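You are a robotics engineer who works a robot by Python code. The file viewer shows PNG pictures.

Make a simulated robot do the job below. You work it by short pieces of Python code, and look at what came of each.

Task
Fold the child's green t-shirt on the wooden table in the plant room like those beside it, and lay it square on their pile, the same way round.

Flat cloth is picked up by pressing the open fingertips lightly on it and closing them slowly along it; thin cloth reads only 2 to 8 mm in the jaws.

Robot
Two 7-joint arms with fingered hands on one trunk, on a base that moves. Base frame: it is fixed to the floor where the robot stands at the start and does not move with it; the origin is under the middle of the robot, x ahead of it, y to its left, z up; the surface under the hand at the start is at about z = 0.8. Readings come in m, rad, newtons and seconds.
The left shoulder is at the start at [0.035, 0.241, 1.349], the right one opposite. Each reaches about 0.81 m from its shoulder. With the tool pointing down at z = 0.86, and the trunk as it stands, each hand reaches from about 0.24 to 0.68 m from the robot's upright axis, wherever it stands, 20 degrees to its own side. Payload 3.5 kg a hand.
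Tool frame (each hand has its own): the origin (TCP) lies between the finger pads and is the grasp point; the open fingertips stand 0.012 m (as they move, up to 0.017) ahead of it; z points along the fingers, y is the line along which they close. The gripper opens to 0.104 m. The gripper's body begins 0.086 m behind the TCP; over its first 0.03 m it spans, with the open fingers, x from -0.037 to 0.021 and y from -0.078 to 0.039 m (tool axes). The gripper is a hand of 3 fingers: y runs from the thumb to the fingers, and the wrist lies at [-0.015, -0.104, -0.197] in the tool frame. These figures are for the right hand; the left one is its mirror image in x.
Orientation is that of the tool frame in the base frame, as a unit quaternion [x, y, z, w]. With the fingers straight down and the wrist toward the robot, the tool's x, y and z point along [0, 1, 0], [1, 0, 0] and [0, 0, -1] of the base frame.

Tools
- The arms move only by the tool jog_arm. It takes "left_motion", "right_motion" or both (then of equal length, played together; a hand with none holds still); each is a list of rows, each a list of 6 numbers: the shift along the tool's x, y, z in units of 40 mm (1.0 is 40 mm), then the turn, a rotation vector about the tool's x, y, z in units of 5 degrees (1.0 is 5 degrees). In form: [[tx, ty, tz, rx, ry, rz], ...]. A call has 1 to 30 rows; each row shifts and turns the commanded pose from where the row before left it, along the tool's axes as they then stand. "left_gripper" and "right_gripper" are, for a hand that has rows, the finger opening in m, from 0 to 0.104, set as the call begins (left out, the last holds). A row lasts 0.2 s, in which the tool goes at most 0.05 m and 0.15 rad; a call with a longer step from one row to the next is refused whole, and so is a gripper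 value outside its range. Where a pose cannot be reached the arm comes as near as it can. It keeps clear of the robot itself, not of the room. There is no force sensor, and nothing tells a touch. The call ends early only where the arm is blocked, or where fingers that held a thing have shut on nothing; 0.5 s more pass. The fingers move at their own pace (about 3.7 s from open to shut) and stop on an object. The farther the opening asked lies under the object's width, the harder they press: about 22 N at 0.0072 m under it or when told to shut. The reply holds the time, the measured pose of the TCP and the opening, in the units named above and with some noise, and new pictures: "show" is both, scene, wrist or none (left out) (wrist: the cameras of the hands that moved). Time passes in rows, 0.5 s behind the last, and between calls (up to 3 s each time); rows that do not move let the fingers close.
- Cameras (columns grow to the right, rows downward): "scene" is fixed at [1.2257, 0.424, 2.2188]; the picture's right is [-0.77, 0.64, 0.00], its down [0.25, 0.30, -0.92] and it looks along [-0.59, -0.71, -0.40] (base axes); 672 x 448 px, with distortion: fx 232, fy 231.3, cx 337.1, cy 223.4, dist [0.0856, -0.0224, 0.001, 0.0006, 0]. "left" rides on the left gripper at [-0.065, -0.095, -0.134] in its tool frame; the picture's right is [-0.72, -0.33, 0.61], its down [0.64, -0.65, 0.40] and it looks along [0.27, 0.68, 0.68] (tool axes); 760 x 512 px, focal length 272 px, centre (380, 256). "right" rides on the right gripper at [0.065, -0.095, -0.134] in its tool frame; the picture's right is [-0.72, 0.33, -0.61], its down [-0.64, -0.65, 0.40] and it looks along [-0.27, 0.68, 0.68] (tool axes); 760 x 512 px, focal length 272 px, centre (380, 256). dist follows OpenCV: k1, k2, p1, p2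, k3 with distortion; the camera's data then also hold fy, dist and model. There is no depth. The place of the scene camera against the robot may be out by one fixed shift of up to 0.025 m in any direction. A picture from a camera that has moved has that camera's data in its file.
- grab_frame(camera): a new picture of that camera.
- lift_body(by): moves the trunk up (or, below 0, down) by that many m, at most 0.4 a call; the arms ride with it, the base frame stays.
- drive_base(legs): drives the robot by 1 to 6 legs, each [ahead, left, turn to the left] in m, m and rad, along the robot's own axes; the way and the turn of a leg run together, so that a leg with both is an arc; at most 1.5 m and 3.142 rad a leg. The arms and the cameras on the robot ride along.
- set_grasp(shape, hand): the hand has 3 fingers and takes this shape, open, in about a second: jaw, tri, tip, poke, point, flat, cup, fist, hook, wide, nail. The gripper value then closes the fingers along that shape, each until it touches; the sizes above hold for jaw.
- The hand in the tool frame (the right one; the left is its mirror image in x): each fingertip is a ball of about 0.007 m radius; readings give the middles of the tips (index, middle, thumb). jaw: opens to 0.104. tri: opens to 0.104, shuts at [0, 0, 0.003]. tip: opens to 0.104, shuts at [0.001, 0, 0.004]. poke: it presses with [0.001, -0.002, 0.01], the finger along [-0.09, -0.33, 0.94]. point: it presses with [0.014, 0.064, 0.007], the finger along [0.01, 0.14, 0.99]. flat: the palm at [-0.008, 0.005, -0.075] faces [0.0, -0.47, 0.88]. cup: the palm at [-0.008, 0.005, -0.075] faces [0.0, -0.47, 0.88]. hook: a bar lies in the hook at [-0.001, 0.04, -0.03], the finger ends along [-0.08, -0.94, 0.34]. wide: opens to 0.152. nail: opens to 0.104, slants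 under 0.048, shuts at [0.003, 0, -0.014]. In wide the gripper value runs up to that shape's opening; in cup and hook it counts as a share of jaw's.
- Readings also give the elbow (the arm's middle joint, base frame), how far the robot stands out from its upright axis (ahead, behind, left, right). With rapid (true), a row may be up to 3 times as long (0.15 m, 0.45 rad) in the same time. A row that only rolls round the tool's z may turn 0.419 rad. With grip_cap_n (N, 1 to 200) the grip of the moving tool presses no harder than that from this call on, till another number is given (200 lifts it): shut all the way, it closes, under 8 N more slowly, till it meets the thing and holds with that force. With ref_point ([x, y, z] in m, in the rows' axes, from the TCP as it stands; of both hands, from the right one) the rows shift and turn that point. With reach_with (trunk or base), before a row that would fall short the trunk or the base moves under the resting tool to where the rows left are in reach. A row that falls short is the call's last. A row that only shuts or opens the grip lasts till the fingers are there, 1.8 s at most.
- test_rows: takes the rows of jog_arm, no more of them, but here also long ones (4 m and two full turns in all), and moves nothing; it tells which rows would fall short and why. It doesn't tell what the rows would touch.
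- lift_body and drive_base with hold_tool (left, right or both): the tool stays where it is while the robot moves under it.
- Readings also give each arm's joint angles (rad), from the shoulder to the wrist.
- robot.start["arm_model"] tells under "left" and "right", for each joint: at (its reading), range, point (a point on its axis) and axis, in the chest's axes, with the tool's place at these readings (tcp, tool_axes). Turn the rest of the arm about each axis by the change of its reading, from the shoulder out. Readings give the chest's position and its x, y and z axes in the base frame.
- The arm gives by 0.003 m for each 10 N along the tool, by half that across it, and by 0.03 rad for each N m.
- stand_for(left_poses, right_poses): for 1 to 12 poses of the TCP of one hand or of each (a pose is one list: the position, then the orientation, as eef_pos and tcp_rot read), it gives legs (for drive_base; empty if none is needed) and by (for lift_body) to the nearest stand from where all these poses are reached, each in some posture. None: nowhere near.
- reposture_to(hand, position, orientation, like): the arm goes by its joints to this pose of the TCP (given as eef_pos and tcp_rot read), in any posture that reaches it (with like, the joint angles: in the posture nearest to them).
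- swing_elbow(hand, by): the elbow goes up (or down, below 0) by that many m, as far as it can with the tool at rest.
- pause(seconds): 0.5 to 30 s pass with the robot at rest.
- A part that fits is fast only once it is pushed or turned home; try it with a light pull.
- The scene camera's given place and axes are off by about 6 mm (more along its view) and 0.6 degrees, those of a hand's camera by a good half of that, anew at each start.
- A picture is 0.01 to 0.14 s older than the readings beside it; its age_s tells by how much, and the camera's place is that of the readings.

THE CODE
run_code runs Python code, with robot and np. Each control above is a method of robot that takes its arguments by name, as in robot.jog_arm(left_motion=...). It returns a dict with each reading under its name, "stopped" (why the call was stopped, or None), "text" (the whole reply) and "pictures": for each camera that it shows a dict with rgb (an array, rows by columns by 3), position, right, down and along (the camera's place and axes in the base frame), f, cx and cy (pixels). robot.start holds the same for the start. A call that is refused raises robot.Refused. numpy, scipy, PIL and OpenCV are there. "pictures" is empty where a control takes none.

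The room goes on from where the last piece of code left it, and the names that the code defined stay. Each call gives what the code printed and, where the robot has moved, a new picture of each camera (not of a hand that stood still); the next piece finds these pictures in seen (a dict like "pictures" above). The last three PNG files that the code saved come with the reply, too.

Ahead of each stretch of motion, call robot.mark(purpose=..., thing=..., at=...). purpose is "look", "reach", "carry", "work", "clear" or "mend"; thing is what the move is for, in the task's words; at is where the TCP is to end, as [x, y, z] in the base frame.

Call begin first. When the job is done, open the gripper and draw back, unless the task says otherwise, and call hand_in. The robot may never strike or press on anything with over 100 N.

Request:
begin()

```text
The code runs in /workdir/runs/start0.
time: 0.0
left_eef_pos: [0.4097, -0.0032, 1.1001]
left_tcp_rot: [0.707, 0.707, 0.0, 0.0]
left_gripper_width: 0.1035
left_shape: jaw
left_fingertips: [[-0.0058, 0.0583, 0.0031], [0.0109, 0.0585, 0.0035], [0.0005, -0.059, 0.0021]]
left_joint angles: [0.552, -0.138, -0.764, 2.019, -0.213, -2.007, 0.663]
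left_elbow: [0.198, 0.18, 1.101]
right_eef_pos: [0.3896, -0.3748, 1.0904]
right_tcp_rot: [0.707, 0.707, -0.001, 0.001]
right_gripper_width: 0.1035
right_shape: jaw
right_fingertips: [[0.0063, 0.0579, 0.0022], [-0.0114, 0.0586, 0.0043], [-0.0004, -0.0589, 0.0017]]
right_joint angles: [-0.073, 1.035, 0.187, 2.269, 0.853, -1.379, 0.51]
right_elbow: [0.046, -0.503, 1.197]
trunk travel left (down, up): [-0.444, 0.31]
robot x, y, heading: [-0.0002, 0.0, -0.002]
stands out: [0.49, 0.24, 0.3, 0.58]
chest position: [0.0149, 0.0, 1.3498]
chest axes: [[0.9991, 0.0, -0.0414], [0.0, 1.0, 0.0], [0.0414, 0.0, 0.9991]]
at 0 s; pictures: scene, right, left
```

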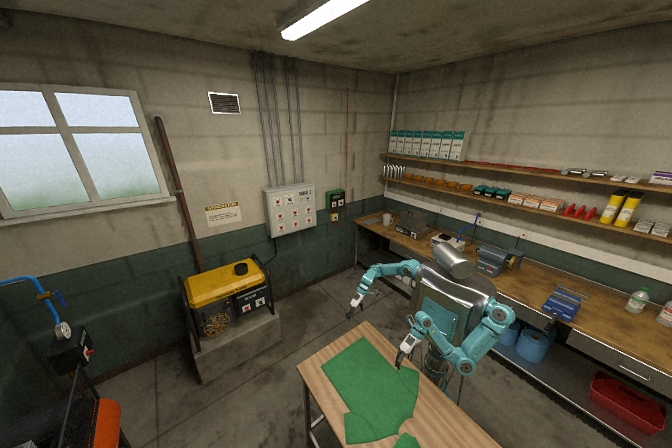

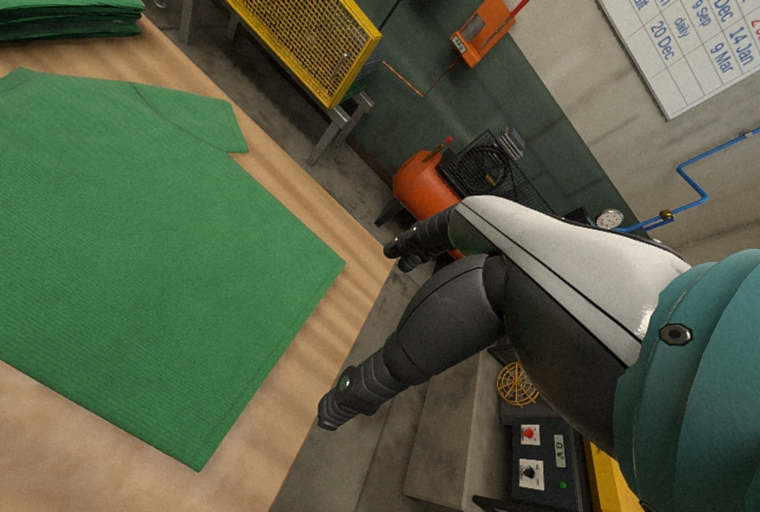

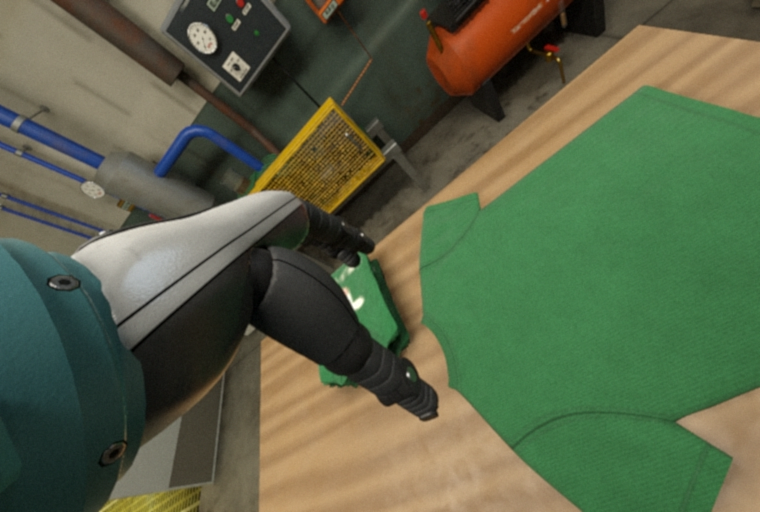

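```python
import cv2, pickle
from PIL import Image
print(robot.start.keys())
P=robot.start['pictures']
for k,v in P.items():
    print(k,{a:(b if a!='rgb' else b.shape) for a,b in v.items()})
print(robot.start['arm_model'])
im=P['scene']['rgb']
Image.fromarray(im[290:448,270:520]).resize((1250,790),Image.LANCZOS).save('s.png')
```

```text
dict_keys(['stopped', 'text', 'time', 'left_eef_pos', 'left_tcp_rot', 'left_gripper_width', 'left_shape', 'left_fingertips', 'left_joint angles', 'left_elbow', 'right_eef_pos', 'right_tcp_rot', 'right_gripper_width', 'right_shape', 'right_fingertips', 'right_joint angles', 'right_elbow', 'trunk travel left (down, up)', 'robot x, y, heading', 'stands out', 'chest position', 'chest axes', 'pictures', 'arm_model'])
scene {'position': array([1.2257, 0.424 , 2.2188]), 'right': array([-0.7683,  0.64  ,  0.    ]), 'down': array([ 0.2533,  0.304 , -0.9184]), 'along': array([-0.5878, -0.7056, -0.3957]), 'f': 232.0, 'cx': 337.1, 'cy': 223.4, 'fy': 231.3, 'dist': array([ 0.0856, -0.0224,  0.001 ,  0.0006,  0.    ]), 'model': 'radial', 'age_s': 0.021, 'rgb': (448, 672, 3)}
right {'position': array([ 0.2946, -0.3091,  1.2244]), 'right': array([ 0.3265, -0.7177,  0.6151]), 'down': array([-0.6532, -0.6417, -0.4021]), 'along': array([ 0.6832, -0.2705, -0.6782]), 'f': 272.5, 'cx': 380.0, 'cy': 256.0, 'age_s': 0.016, 'rgb': (512, 760, 3)}
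left {'position': array([ 0.3145, -0.068 ,  1.2348]), 'right': array([-0.3263, -0.7192, -0.6134]), 'down': array([-0.652 ,  0.6411, -0.4048]), 'along': array([ 0.6844,  0.2679, -0.6781]), 'f': 272.5, 'cx': 380.0, 'cy': 256.0, 'age_s': 0.018, 'rgb': (512, 760, 3)}
{'left': {'at': [0.5517, -0.13736, -0.7648, 2.01935, -0.21293, -2.00695, 0.66392], 'range': [[-1.15192, 2.96706], [-0.40143, 2.56563], [-2.56563, 2.56563], [0.03491, 2.51327], [-2.86234, 2.86234], [-2.00713, 2.00713], [-3.00197, 3.00197]], 'point': [[0.02, 0.1735, 0.0], [0.02, 0.2405, 0.0], [0.067, 0.2281, -0.0763], [0.1928, 0.1795, -0.2412], [0.2386, 0.1177, -0.1879], [0.2923, 0.0119, -0.0404], [0.3272, 0.0119, -0.0829]], 'axis': [[0.0, -1.0, 0.0], [0.8516, 0.0, 0.5242], [-0.5192, 0.1369, 0.8436], [-0.6414, -0.7147, -0.2788], [-0.2838, 0.5587, -0.7793], [-0.4763, -0.7875, -0.3911], [-0.6344, -0.0002, 0.773]], 'slides': [False, False, False, False, False, False, False], 'tcp': [0.4048, -0.0032, -0.2332], 'tool_axes': [[0.0, 1.0, 0.0002], [0.9991, -0.0001, 0.0415], [0.0415, 0.0002, -0.9991]]}, 'right': {'at': [-0.07365, 1.03533, 0.18692, 2.2698, 0.85347, -1.37881, 0.51033], 'range': [[-1.15192, 2.96706], [-0.40143, 2.56563], [-2.56563, 2.56563], [0.03491, 2.51327], [-2.86234, 2.86234], [-2.00713, 2.00713], [-3.00197, 3.00197]], 'point': [[0.02, -0.1735, 0.0], [0.02, -0.2405, 0.0], [0.0166, -0.3183, -0.046], [0.0372, -0.5026, -0.151], [0.1245, -0.4805, -0.1254], [0.2727, -0.3894, -0.0508], [0.3076, -0.3895, -0.0934]], 'axis': [[0.0, -1.0, 0.0], [-0.9973, 0.0, 0.0735], [-0.0375, -0.86, -0.5089], [-0.1231, -0.5014, 0.8564], [0.7833, 0.4808, 0.3941], [0.3782, -0.8717, 0.3117], [0.6337, -0.0016, -0.7735]], 'slides': [False, False, False, False, False, False, False], 'tcp': [0.3851, -0.3748, -0.2437], 'tool_axes': [[-0.0005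, 1.0, -0.0024], [0.9992, 0.0006, 0.0406], [0.0406, -0.0024, -0.9992]]}}
at 0 s; pictures: s.png
```

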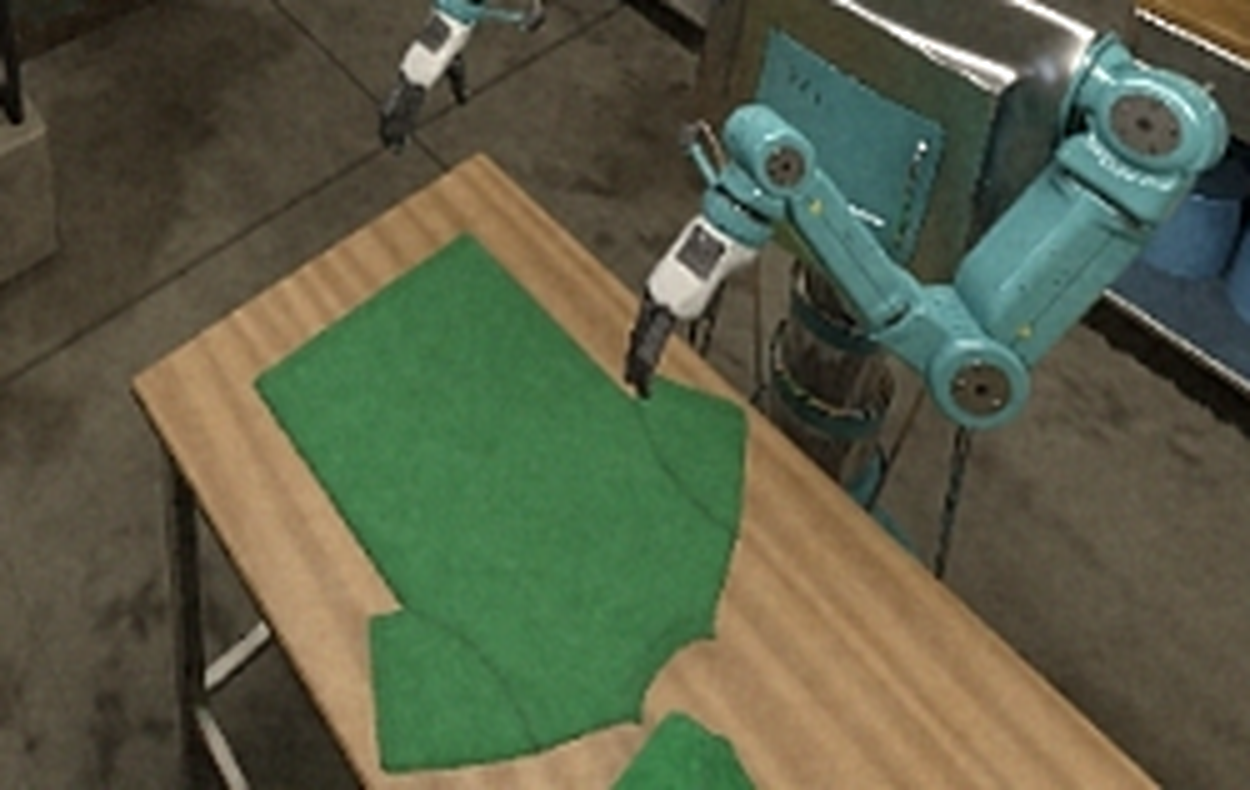

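```python
from PIL import ImageDraw
from scipy.spatial.transform import Rotation as Rot
def proj(c,X):
    X=np.asarray(X,float); d=X-c['position']
    x=d@c['right']; y=d@c['down']; z=d@c['along']
    zz=np.where(z>1e-3,z,np.nan)
    x=x/zz;y=y/zz
    if 'dist' in c:
        k1,k2,p1,p2,k3=c['dist']; r2=x*x+y*y
        r2=np.where(r2<4,r2,np.nan)
        f=1+k1*r2+k2*r2**2+k3*r2**3
        x,y=x*f+2*p1*x*y+p2*(r2+2*x*x), y*f+p1*(r2+2*y*y)+2*p2*x*y
    return np.stack([c['cx']+c['f']*x,c['cy']+c.get('fy',c['f'])*y],-1)
def ray(c,u,v):
    x=(u-c['cx'])/c['f']; y=(v-c['cy'])/c.get('fy',c['f'])
    if 'dist' in c:
        K=np.array([[c['f'],0,c['cx']],[0,c['fy'],c['cy']],[0,0,1]])
        x,y=cv2.undistortPointsIter(np.array([[[u,v]]],float),K,np.array(c['dist']),None,None,(3,100,1e-9))[0,0]
    d=x*c['right']+y*c['down']+c['along']; return d/np.linalg.norm(d)
def hit(c,u,v,z=0.8):
    d=ray(c,u,v); return c['position']+d*(z-c['position'][2])/d[2]
def tri(obs):
    A=np.zeros((3,3));b=np.zeros(3)
    for c,u,v in obs:
        d=ray(c,u,v);M=np.eye(3)-np.outer(d,d);A+=M;b+=M@c['position']
    X=np.linalg.solve(A,b)
    return X,[np.round(proj(c,X)-[u,v],1) for c,u,v in obs]
def ortho(c,z=0.8,xr=(0.15,0.9),yr=(-0.5,0.7),s=1000,grid=0.05,fn=None,marks=[]):
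    # picture: up = +x, left = +y
    H=int((xr[1]-xr[0])*s);W=int((yr[1]-yr[0])*s)
    xs=xr[1]-np.arange(H)/s; ys=yr[1]-np.arange(W)/s
    X=np.stack([np.repeat(xs[:,None],W,1),np.repeat(ys[None],H,0),np.full((H,W),z)],-1)
    uv=np.nan_to_num(proj(c,X),nan=-10).astype(np.float32)
    o=cv2.remap(c['rgb'],uv[...,0],uv[...,1],cv2.INTER_CUBIC)
    I=Image.fromarray(o);D=ImageDraw.Draw(I,'RGBA')
    if grid:
        for x in np.arange(np.ceil(xr[0]/grid),xr[1]/grid+1e-6)*grid:
            D.line([(0,(xr[1]-x)*s),(W,(xr[1]-x)*s)],fill=(255,255,255,50));D.text((2,(xr[1]-x)*s),'%.2f'%x,fill=(255,255,0,255))
        for y in np.arange(np.ceil(yr[0]/grid),yr[1]/grid+1e-6)*grid:
            D.line([((yr[1]-y)*s,0),((yr[1]-y)*s,H)],fill=(255,255,255,50));D.text(((yr[1]-y)*s+2,2),'%.2f'%y,fill=(255,255,0,255))
    for m in marks:
        a,b=(yr[1]-m[1])*s,(xr[1]-m[0])*s; D.ellipse([a-3,b-3,a+3,b+3],outline=(255,0,0,255))
    if fn: I.save(fn)
    return I
for k in P: ortho(P[k],fn='o_%s.png'%k)
```

```text
at 0 s; pictures: o_scene.png, o_right.png, o_left.png
```

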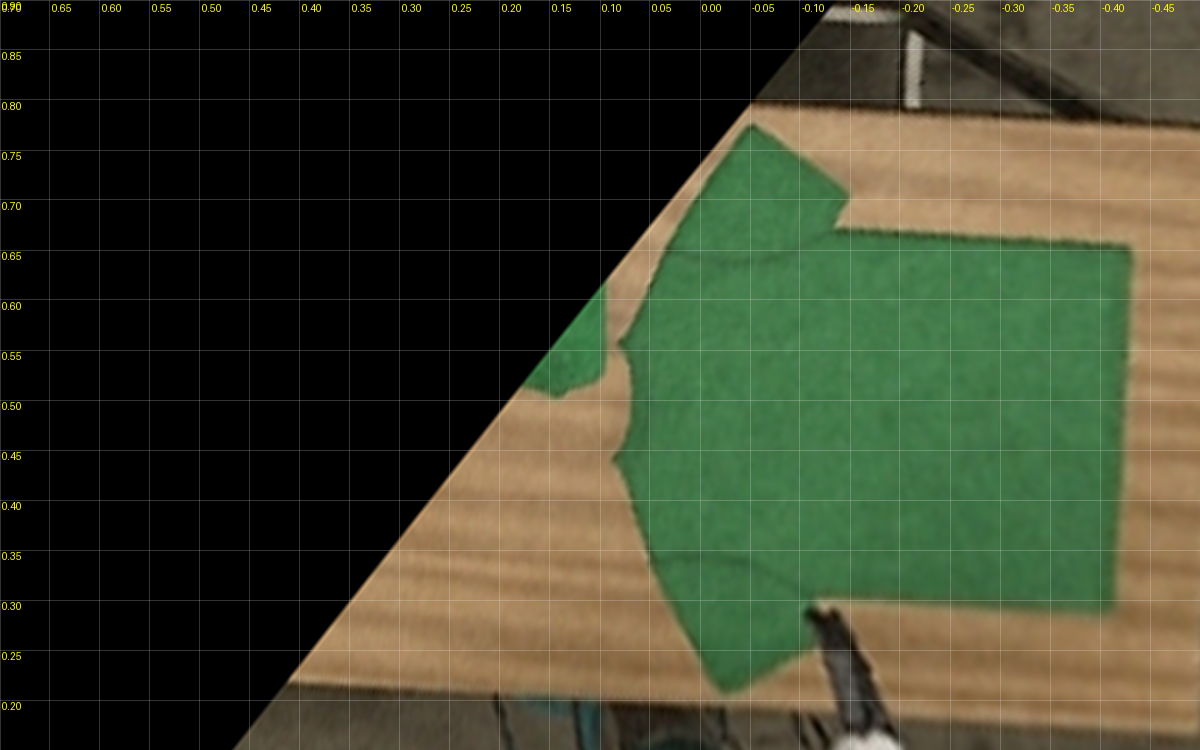

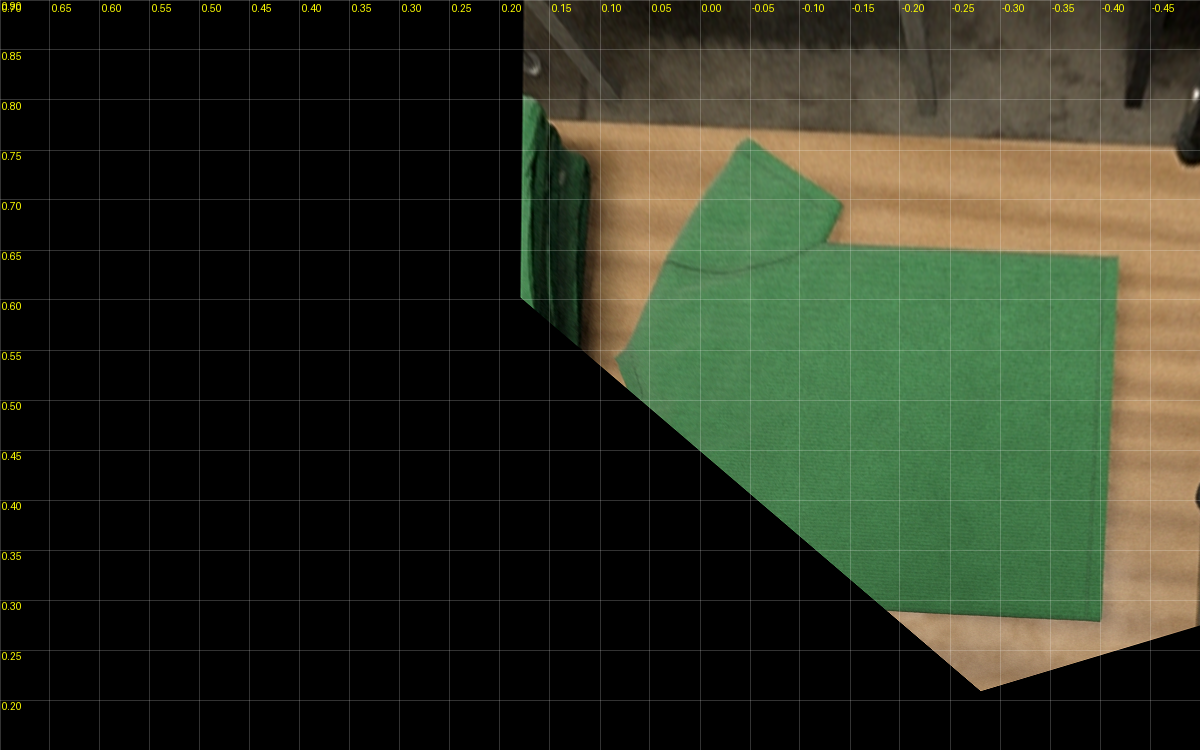

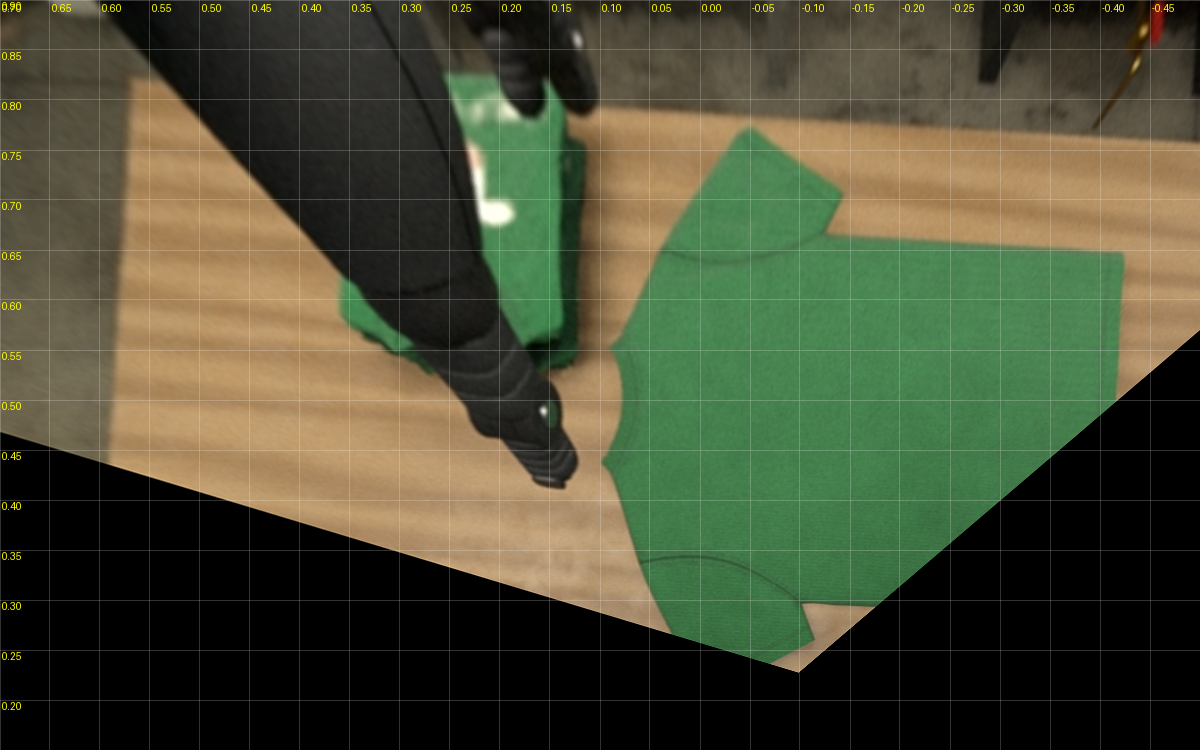

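```python
Image.fromarray(P['left']['rgb'][220:420,280:480]).resize((1000,1000),Image.LANCZOS).save('a.png')
Image.fromarray((255*(P['right']['rgb'][0:100,0:200]/255.)**0.6).astype(np.uint8)).resize((1200,600),Image.LANCZOS).save('b.png')
```

```text
at 0 s; pictures: a.png, b.png
```

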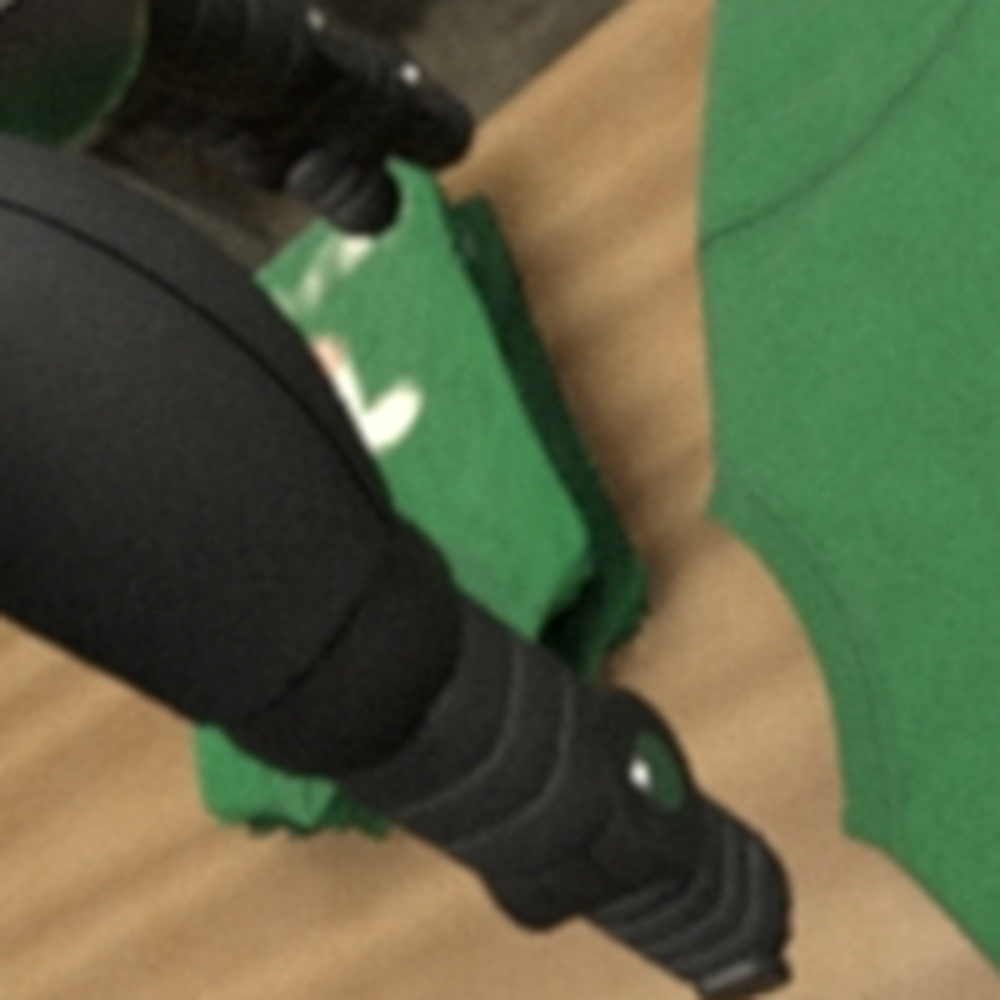

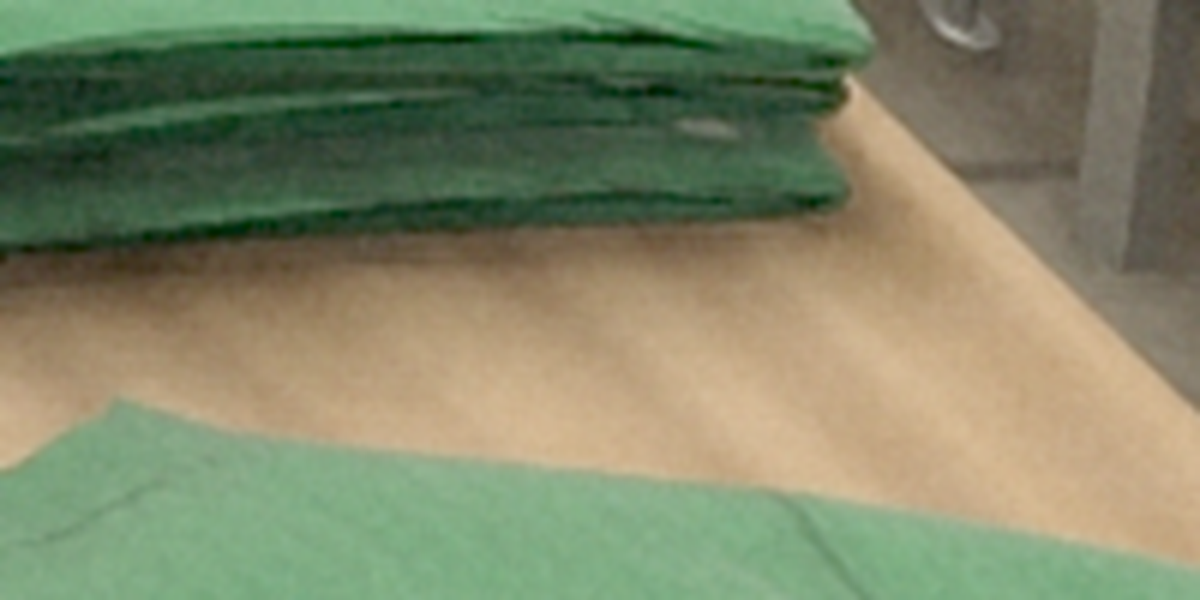

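```python
from scipy.spatial.transform import Slerp
R0=Rot.from_matrix(np.array([[0,1,0],[1,0,0],[0,0,-1]]).T)
def RR(yaw=0,pitch=0,roll=0):
    # yaw about base z; pitch>0 points the fingers ahead (toward tool y); roll about tool y
    return Rot.from_euler('z',yaw,degrees=True)*R0*Rot.from_euler('x',-pitch,degrees=True)*Rot.from_euler('y',roll,degrees=True)
st=robot.start
cmd={h:(np.array(st[h+'_eef_pos']),Rot.from_quat(st[h+'_tcp_rot'])) for h in('left','right')}
last=st
def rows_from(p,R,poses):
    out=[]
    for q,S in poses:
        out.append(list(R.inv().apply(q-p)/0.04)+list((R.inv()*S).as_rotvec()/np.radians(5)))
        p,R=q,S
    return [[float(x) for x in r] for r in out]
def lin(a,b,n,ease=True):
    sl=Slerp([0,1],Rot.concatenate([a[1],b[1]]));o=[]
    for i in range(1,n+1):
        t=i/n
        if ease: t=0.5*t+0.5*(1-np.cos(np.pi*t))/2
        o.append((np.array(a[0])*(1-t)+np.array(b[0])*t,sl(t)))
    return o
def nsteps(a,b,v=0.035,w=0.11):
    return int(max(1,np.ceil(np.linalg.norm(np.array(a[0])-b[0])/v),np.ceil((a[1].inv()*b[1]).magnitude()/w)))
def rep(r):
    print('t',r['time'],'stopped',r['stopped'])
    for h in('left','right'):
        p=np.array(r[h+'_eef_pos']);R=Rot.from_quat(r[h+'_tcp_rot'])
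        print(h,p,'err mm',np.round((p-cmd[h][0])*1000,1),'rot err deg',np.round((R*cmd[h][1].inv()).as_rotvec(degrees=True),1),'w',r[h+'_gripper_width'],'q',r[h+'_joint angles'],'elb',r[h+'_elbow'])
    print('chest',r['chest position'],'base',r['robot x, y, heading'])
log=[]
def go(L=None,Rr=None,lg=None,rg=None,show=None,quiet=False,**kw):
    global last
    a={}
    if L: a['left_motion']=rows_from(*cmd['left'],L)
    if Rr: a['right_motion']=rows_from(*cmd['right'],Rr)
    if lg is not None:a['left_gripper']=lg
    if rg is not None:a['right_gripper']=rg
    if show:a['show']=show
    r=robot.jog_arm(**a,**kw)
    if L: cmd['left']=L[-1]
    if Rr: cmd['right']=Rr[-1]
    last=r;log.append(r)
    if not quiet or r['stopped']: rep(r)
    if r['stopped']: print(r['text'])
    return r
def test(L=None,Rr=None):
    a={}
    if L: a['left_motion']=rows_from(*cmd['left'],L)
    if Rr: a['right_motion']=rows_from(*cmd['right'],Rr)
    r=robot.test_rows(**a); print(r['text']); return r
def camat(h,p,R):
    s=1 if h=='right' else -1
    c0=P[h];p0=np.array(st[h+'_eef_pos']);Rs=Rot.from_quat(st[h+'_tcp_rot'])
    M=R*Rs.inv()
    c=dict(c0);c['position']=np.array(p)+M.apply(c0['position']-p0)
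    for k in('right','down','along'):c[k]=M.apply(c0[k])
    return c
pile0=np.array([[0.52,0.12,0.85],[0.52,0.32,0.85],[0.76,0.32,0.85],[0.76,0.12,0.85]])
for tp,R in [([0.50,0.33,1.05],RR(0)),([0.50,0.30,1.05],RR(15)),([0.52,0.28,1.05],RR(20))]:
    print(tp,proj(camat('left',tp,R),pile0).round())
tgt=(np.array([0.52,0.30,1.05]),RR(15))
test(L=lin(cmd['left'],tgt,10))
```

```text
[0.5, 0.33, 1.05] [[658. 223.]
 [489. 337.]
 [408. 222.]
 [503. 136.]]
[0.5, 0.3, 1.05] [[678. 276.]
 [470. 345.]
 [425. 208.]
 [546. 133.]]
[0.52, 0.28, 1.05] [[678. 320.]
 [460. 364.]
 [428. 215.]
 [559. 147.]]
every row is in reach
left fingertips at the last pose, as now bent (base frame): [[0.578, 0.309, 1.047], [0.574, 0.326, 1.046], [0.463, 0.285, 1.048]]
at 0 s; pictures: scene
```

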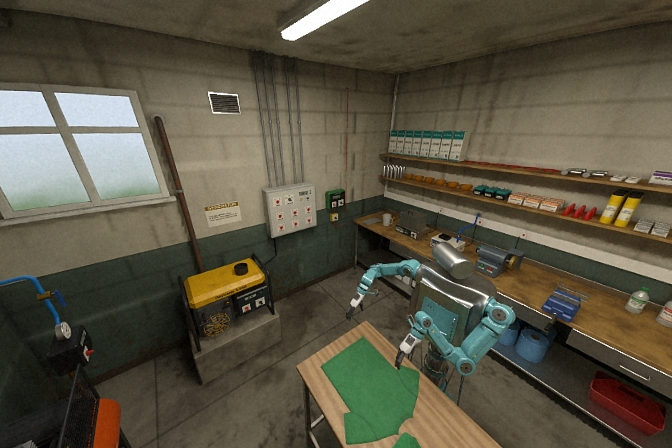

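```python
tgt=(np.array([0.52,0.29,1.03]),RR(15))
robot.mark(purpose='look',thing='the pile of folded t-shirts',at=list(tgt[0]))
r=go(L=lin(cmd['left'],tgt,11),show='both')
V1=r['pictures']
c=V1['left']
Image.fromarray(c['rgb'][90:420,380:760]).resize((1330,1155),Image.LANCZOS).save('a.png')
ortho(c,z=0.85,xr=(0.45,0.85),yr=(0.02,0.42),s=2500,fn='b.png');
```

```text
t 2.8 stopped None
left [0.5204 0.29   1.03  ] err mm [0.4 0.  0. ] rot err deg [0.2 0.  0.2] w 0.1035 q [0.52, 0.55, -0.394, 1.822, 0.293, -1.527, 0.689] elb [0.179, 0.389, 1.128]
right [ 0.3896 -0.3749  1.0903] err mm [ 0.  -0.1 -0.1] rot err deg [0. 0. 0.] w 0.1035 q [-0.073, 1.035, 0.187, 2.271, 0.853, -1.379, 0.51] elb [0.046, -0.503, 1.197]
chest [0.0149, -0.0002, 1.3497] base [-0.0002, 0.0, -0.002]
at 3 s; pictures: scene, left, a.png, b.png
```

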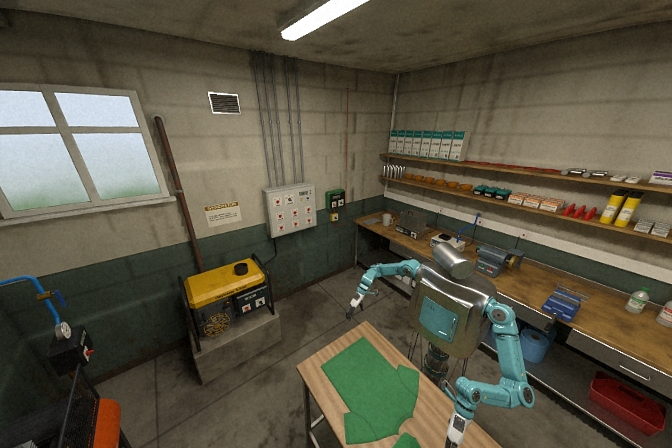

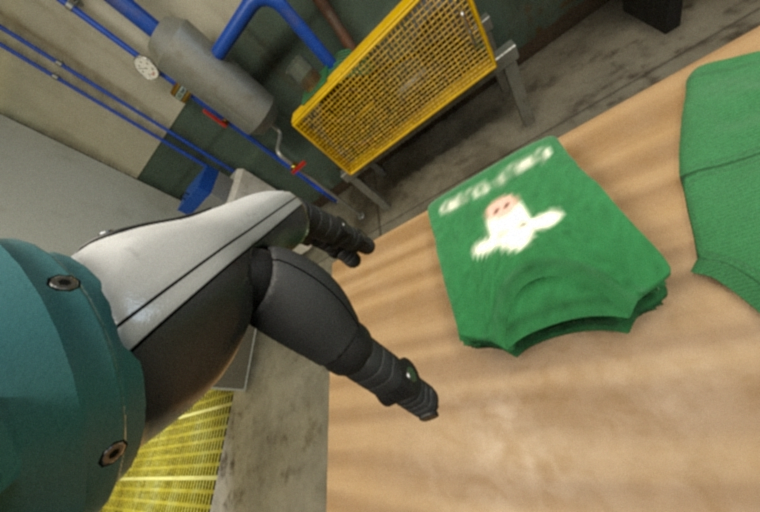

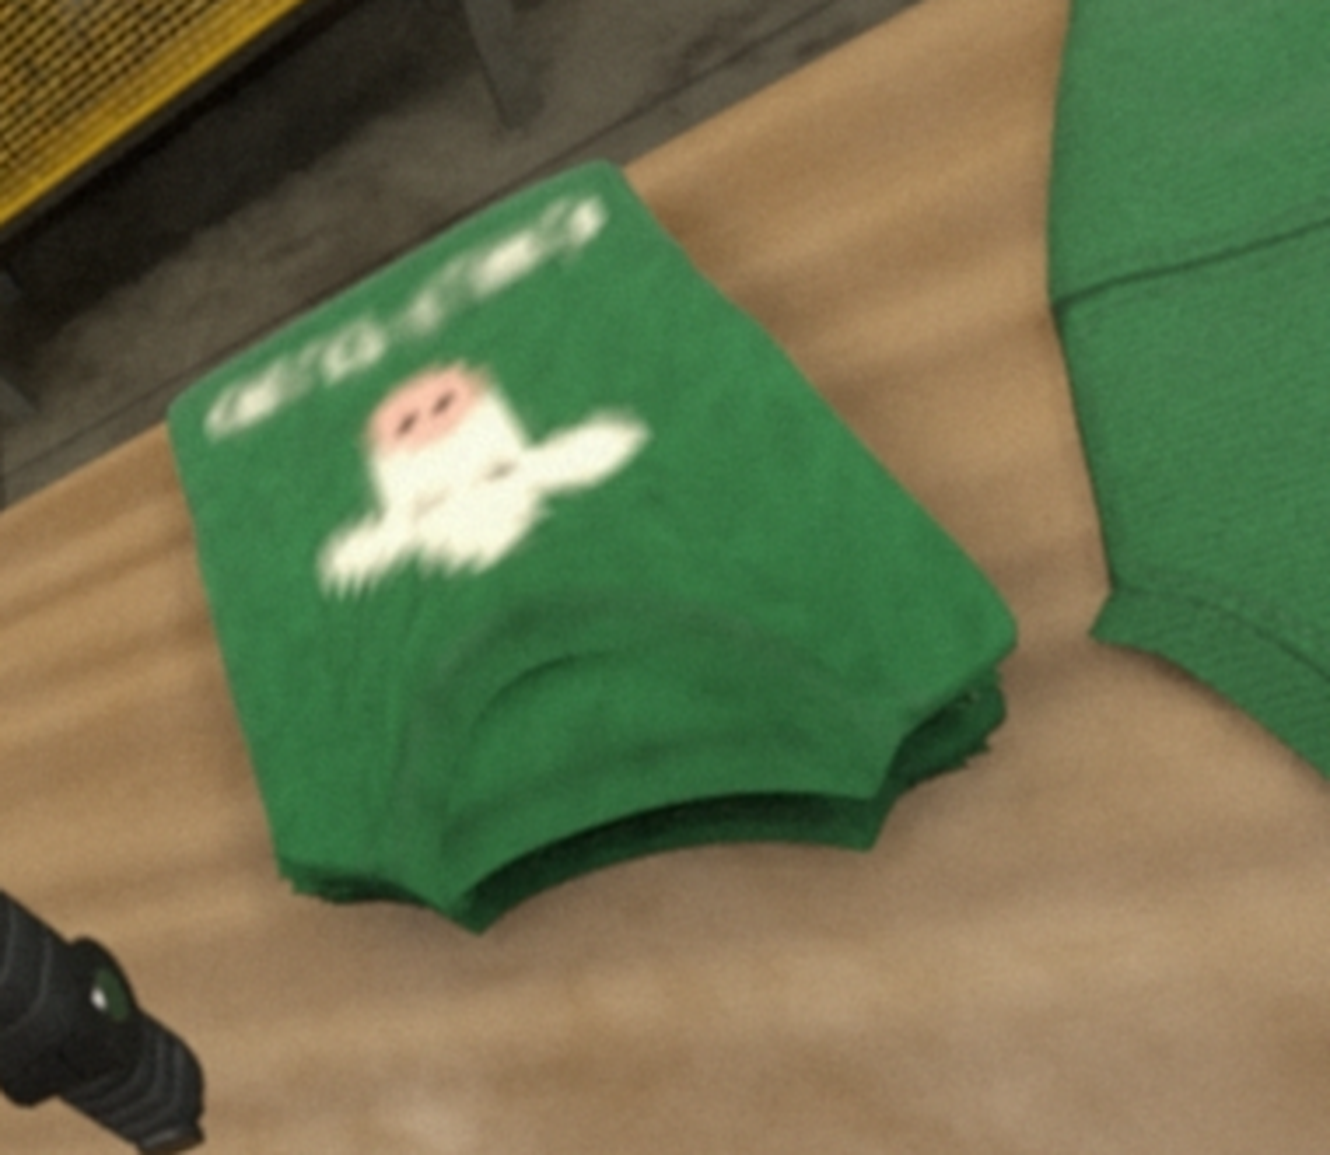

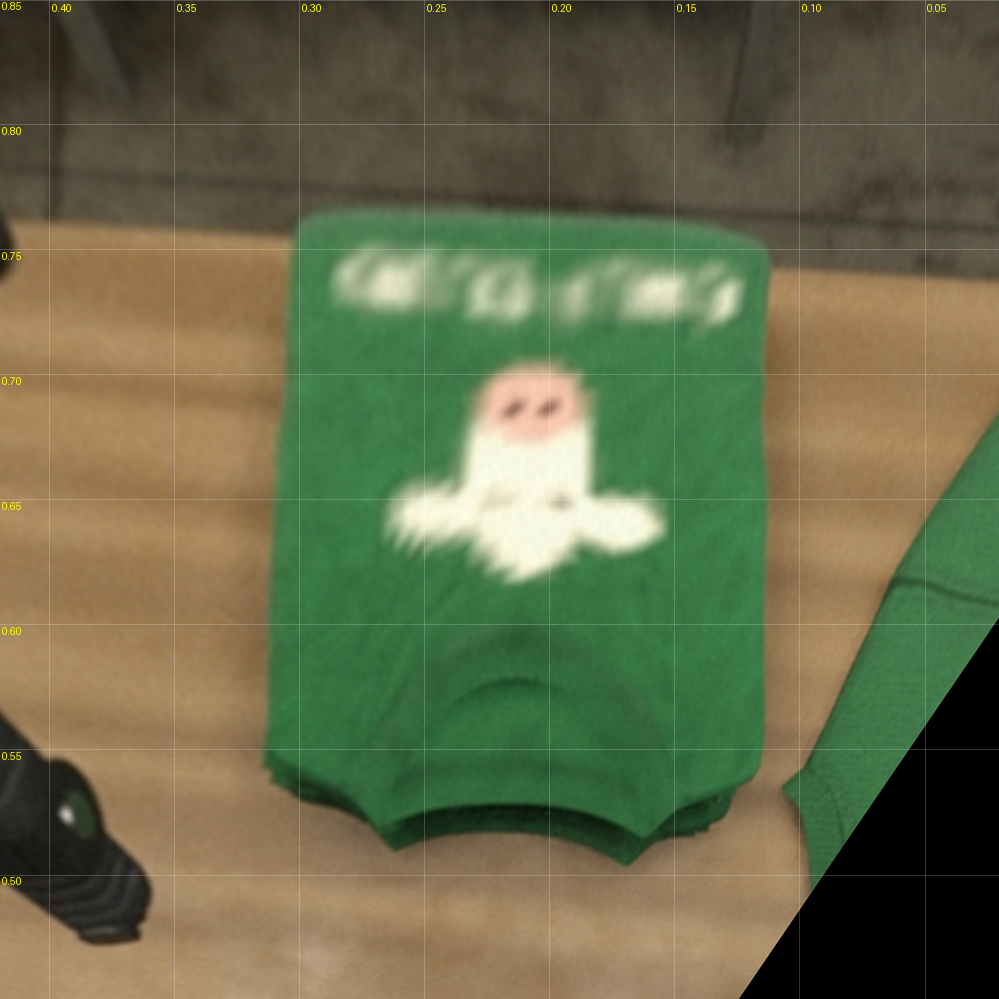

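```python
def crop(c,u,v,h=20,s=10):
    im=cv2.getRectSubPix(c['rgb'],(2*h+1,2*h+1),(u,v)); im=cv2.resize(im,None,fx=s,fy=s,interpolation=cv2.INTER_CUBIC)
    m=int((h+0.5)*s); cv2.circle(im,(m,m),3,(255,0,0),1); return im
def gm(c):
    a=c['rgb'].astype(float); return (a[...,1]-a[...,0])/(a.sum(-1)+30)
# plane-sweep between views for table height
def sweep(c1,c2,xr,yr,zs,feat=gm):
    f1,f2=feat(c1).astype(np.float32),feat(c2).astype(np.float32);out=[]
    for z in zs:
        xs,ys=np.meshgrid(np.arange(*xr,0.001),np.arange(*yr,0.001));X=np.stack([xs,ys,np.full_like(xs,z)],-1)
        o=[]
        for c,f in((c1,f1),(c2,f2)):
            uv=np.nan_to_num(proj(c,X),nan=-10).astype(np.float32);o.append(cv2.remap(f,uv[...,0],uv[...,1],cv2.INTER_LINEAR))
        out.append(np.corrcoef(o[0].ravel(),o[1].ravel())[0,1])
    return zs[int(np.argmax(out))],max(out)
zs=np.arange(0.77,0.89,0.001)
print('collar',sweep(P['left'],V1['left'],(0.53,0.66),(0.05,0.10),zs))
print('hem corner',sweep(P['left'],P['right'],(0.6,0.7),(-0.45,-0.38),zs))
print('sleeve',sweep(P['left'],P['right'],(0.62,0.74),(-0.17,0.05),zs))
print('print',sweep(P['left'],V1['left'],(0.62,0.66),(0.145,0.18),zs,feat=lambda c:c['rgb'][...,0].astype(float)))
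L0,R0c,L1=P['left'],P['right'],V1['left']
print(tri([(L0,280+420/5,220+385/5),(L1,380+650/3.5,90+432/3.5)]))
print('pile near right top',tri([(L0,280+588/5,220+560/5),(L1,380+1015/3.5,90+640/3.5)]))
print('pile far right top',tri([(L0,280+415/5,220+162/5),(L1,380+612/3.5,90+162/3.5)]))
print('collar tip far',tri([(L0,421,323.5),(L1,380+1092/3.5,90+632/3.5),(R0c,20,66.5)]))
print('hem far',tri([(L0,645,85),(R0c,346,263)]))
print('sleeve far low',tri([(L0,477,193),(R0c,248,151)]))
print('armpit',tri([(L0,481,208),(R0c,227,153)]))
```

```text
collar (np.float64(0.8), np.float64(0.9655248789648259))
hem corner (np.float64(0.809), np.float64(0.9714863125898922))
sleeve (np.float64(0.789), np.float64(0.9244866200659416))
print (np.float64(0.8550000000000001), np.float64(0.9073260186979095))
(array([0.63850523, 0.15259284, 0.85321805]), [array([0.7, 1.7]), array([-0.6, -3.2])])
pile near right top (array([0.53943395, 0.11843861, 0.8477216 ]), [array([-0.1, -0.3]), array([0.2, 0.6])])
pile far right top (array([0.74100185, 0.1138245 , 0.85577509]), [array([-0.1, -0.1]), array([0.1, 0.2])])
collar tip far (array([0.54972058, 0.0910903 , 0.79563814]), [array([1.5, 1.2]), array([-0.1,  1.4]), array([ 2.9, -2.2])])
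hem far (array([ 0.63873576, -0.41744029,  0.80593307]), [array([0.7, 0.8]), array([ 0.6, -0.5])])
sleeve far low (array([ 0.69926942, -0.14117199,  0.80078574]), [array([0.9, 1.2]), array([ 1.1, -1.1])])
armpit (array([ 0.66329535, -0.12563682,  0.79988936]), [array([1.2, 1.6]), array([ 1.6, -1.4])])
at 3 s; pictures: none, as the robot has not moved
```

```python
O=np.array([0.4625,-0.411]);ang=np.radians(3.5)
U=np.array([np.sin(ang),np.cos(ang)]);Vv=np.array([np.cos(ang),-np.sin(ang)])
def S(u,v,z): return np.array([*(O+u*U+v*Vv),z])
def uv(p): d=np.array(p[:2])-O; return np.round([d@U,d@Vv],4)
def pl(p,R): return [float(x) for x in list(p)+list(R.as_quat())]
Y=-3.5
farL=[pl(S(.37,.255,.812),RR(Y)),pl(S(.37,.095,.95),RR(Y,20)),pl(S(.37,-.06,.83),RR(Y,30))]
farR=[pl(S(.02,.16,.812),RR(Y)),pl(S(.02,.095,.87),RR(Y,20)),pl(S(.02,.03,.83),RR(Y,30))]
nearL=[pl(S(.37,-.255,.812),RR(Y)),pl(S(.37,-.095,.95),RR(Y,-10)),pl(S(.37,.06,.83),RR(Y,-20))]
nearR=[pl(S(.02,-.16,.812),RR(Y)),pl(S(.02,-.095,.87),RR(Y,-10)),pl(S(.02,-.03,.83),RR(Y,-20))]
for n,a,b in(('far',farL,farR),('near',nearL,nearR),('both',farL+nearL,farR+nearR)):
    r=robot.stand_for(left_poses=a,right_poses=b);print(n,r['text'])
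im=V1['scene']['rgb']
Image.fromarray((255*(im[240:448,330:560]/255.)**0.7).astype(np.uint8)).resize((1150,1040),Image.LANCZOS).save('s.png')
```

```text
far legs: [[0.0, -0.075, 0.0], [0.0, 0.0, -0.262]]
by: -0.2
near legs: [[0.0, -0.225, 0.0]]
by: -0.1
both legs: None
by: None
at 3 s; pictures: scene, s.png
```

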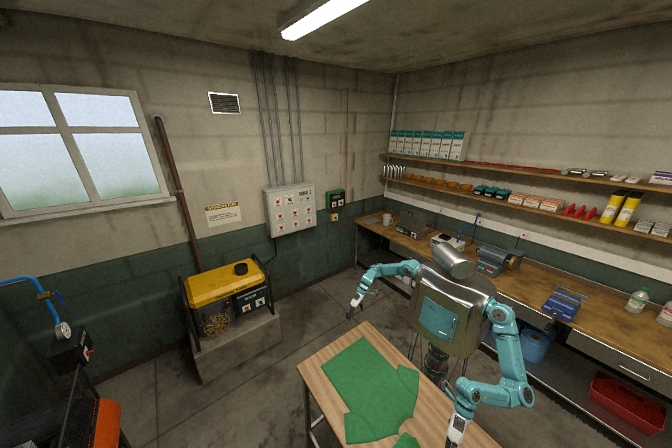

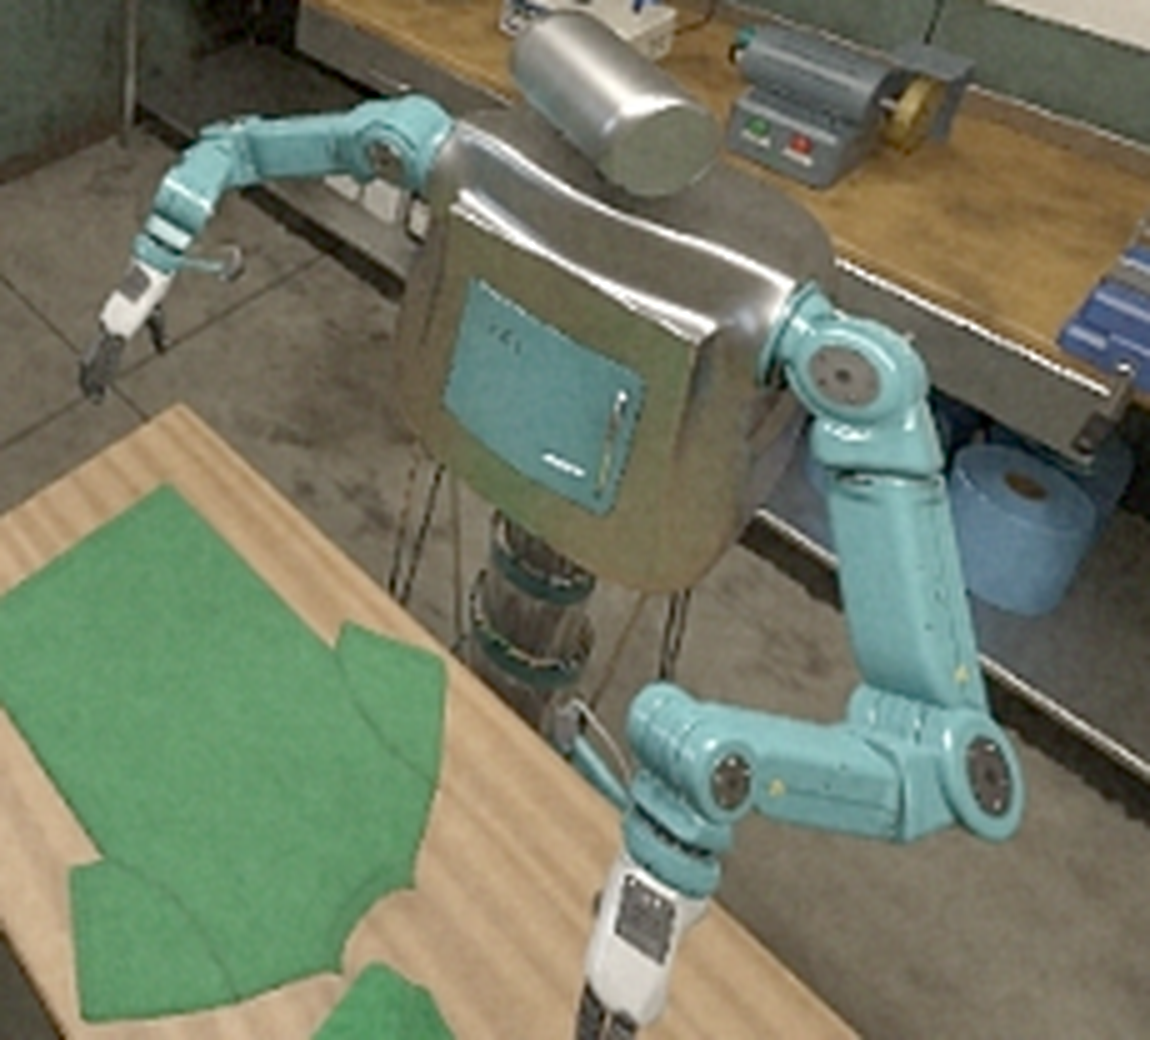

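```python
from scipy.optimize import least_squares
AM=st['arm_model']
def fk(h,q):
    m=AM[h];Rm=np.eye(3);t=np.zeros(3);pts=[]
    for i in range(7):
        a=np.array(m['axis'][i]);a/=np.linalg.norm(a);p=np.array(m['point'][i])
        pts.append(Rm@p+t)
        Ri=Rot.from_rotvec(a*(q[i]-m['at'][i])).as_matrix()
        t=Rm@(p-Ri@p)+t;Rm=Rm@Ri
    return Rm@np.array(m['tcp'])+t,Rm@np.array(m['tool_axes']).T,pts
def chest(x=0,y=0,hd=0,dz=0,pitch=0.0414,cx=0.0149):
    Rz=Rot.from_euler('z',hd,degrees=True)
    return np.array([x,y,0])+Rz.apply([cx,0,1.3498+dz]),(Rz*Rot.from_euler('y',pitch)).as_matrix()
def ik(h,p,R,C,q0):
    pc=C[1].T@(np.array(p)-C[0]);Rc=C[1].T@R.as_matrix();rg=np.array(AM[h]['range'])
    q0=np.clip(q0,rg[:,0]+.03,rg[:,1]-.03)
    def f(q):
        a,b,_=fk(h,q)
        return np.r_[(a-pc)*10,Rot.from_matrix(b@Rc.T).as_rotvec()*2,(q-q0)*0.01]
    s=least_squares(f,q0,bounds=(rg[:,0]+.02,rg[:,1]-.02),max_nfev=60)
    a,b,pts=fk(h,s.x)
    return s.x,np.linalg.norm(a-pc),C[1]@pts[3]+C[0]
for e in (0.035,0.3,0.5,0.7):
    q=np.array(AM['left']['at']);q[3]=e;_,_,pts=fk('left',q);print(e,np.linalg.norm(pts[5]-pts[1]))
sc=V1['scene']
for nm,(u,v) in dict(bl=(660,590),br=(400,410),tl=(715,335),tr=(450,205),panel_bl=(605,515),panel_br=(445,400),panel_tl=(645,380),panel_tr=(475,278)).items():
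    d=ray(sc,330+u/5,240+v/5);print(nm,[np.round(sc['position']+d*(x-sc['position'][0])/d[0],3) for x in(0.08,0.11,0.14)])
ortho(V1['scene'],z=0.8,xr=(0.0,0.9),yr=(-0.7,0.5),fn='a.png');
```

```text
0.035 0.5808249021074754
0.3 0.5820004780747465
0.5 0.5761369539899841
0.7 0.5645263340610155
bl [array([0.08 , 0.144, 0.985]), array([0.11 , 0.151, 1.018]), array([0.14 , 0.158, 1.05 ])]
br [array([ 0.08 , -0.186,  0.977]), array([ 0.11, -0.17,  1.01]), array([ 0.14 , -0.154,  1.042])]
tl [array([0.08 , 0.133, 1.341]), array([0.11 , 0.14 , 1.364]), array([0.14 , 0.148, 1.387])]
tr [array([ 0.08 , -0.161,  1.325]), array([ 0.11 , -0.145,  1.349]), array([ 0.14 , -0.13 ,  1.372])]
panel_bl [array([0.08 , 0.075, 1.034]), array([0.11 , 0.084, 1.065]), array([0.14 , 0.093, 1.096])]
panel_br [array([ 0.08 , -0.128,  1.041]), array([ 0.11 , -0.114,  1.072]), array([ 0.14 , -0.099,  1.103])]
panel_tl [array([0.08 , 0.083, 1.241]), array([0.11 , 0.092, 1.267]), array([0.14 , 0.1  , 1.292])]
panel_tr [array([ 0.08 , -0.116,  1.245]), array([ 0.11 , -0.102,  1.27 ]), array([ 0.14 , -0.088,  1.296])]
at 3 s; pictures: a.png
```

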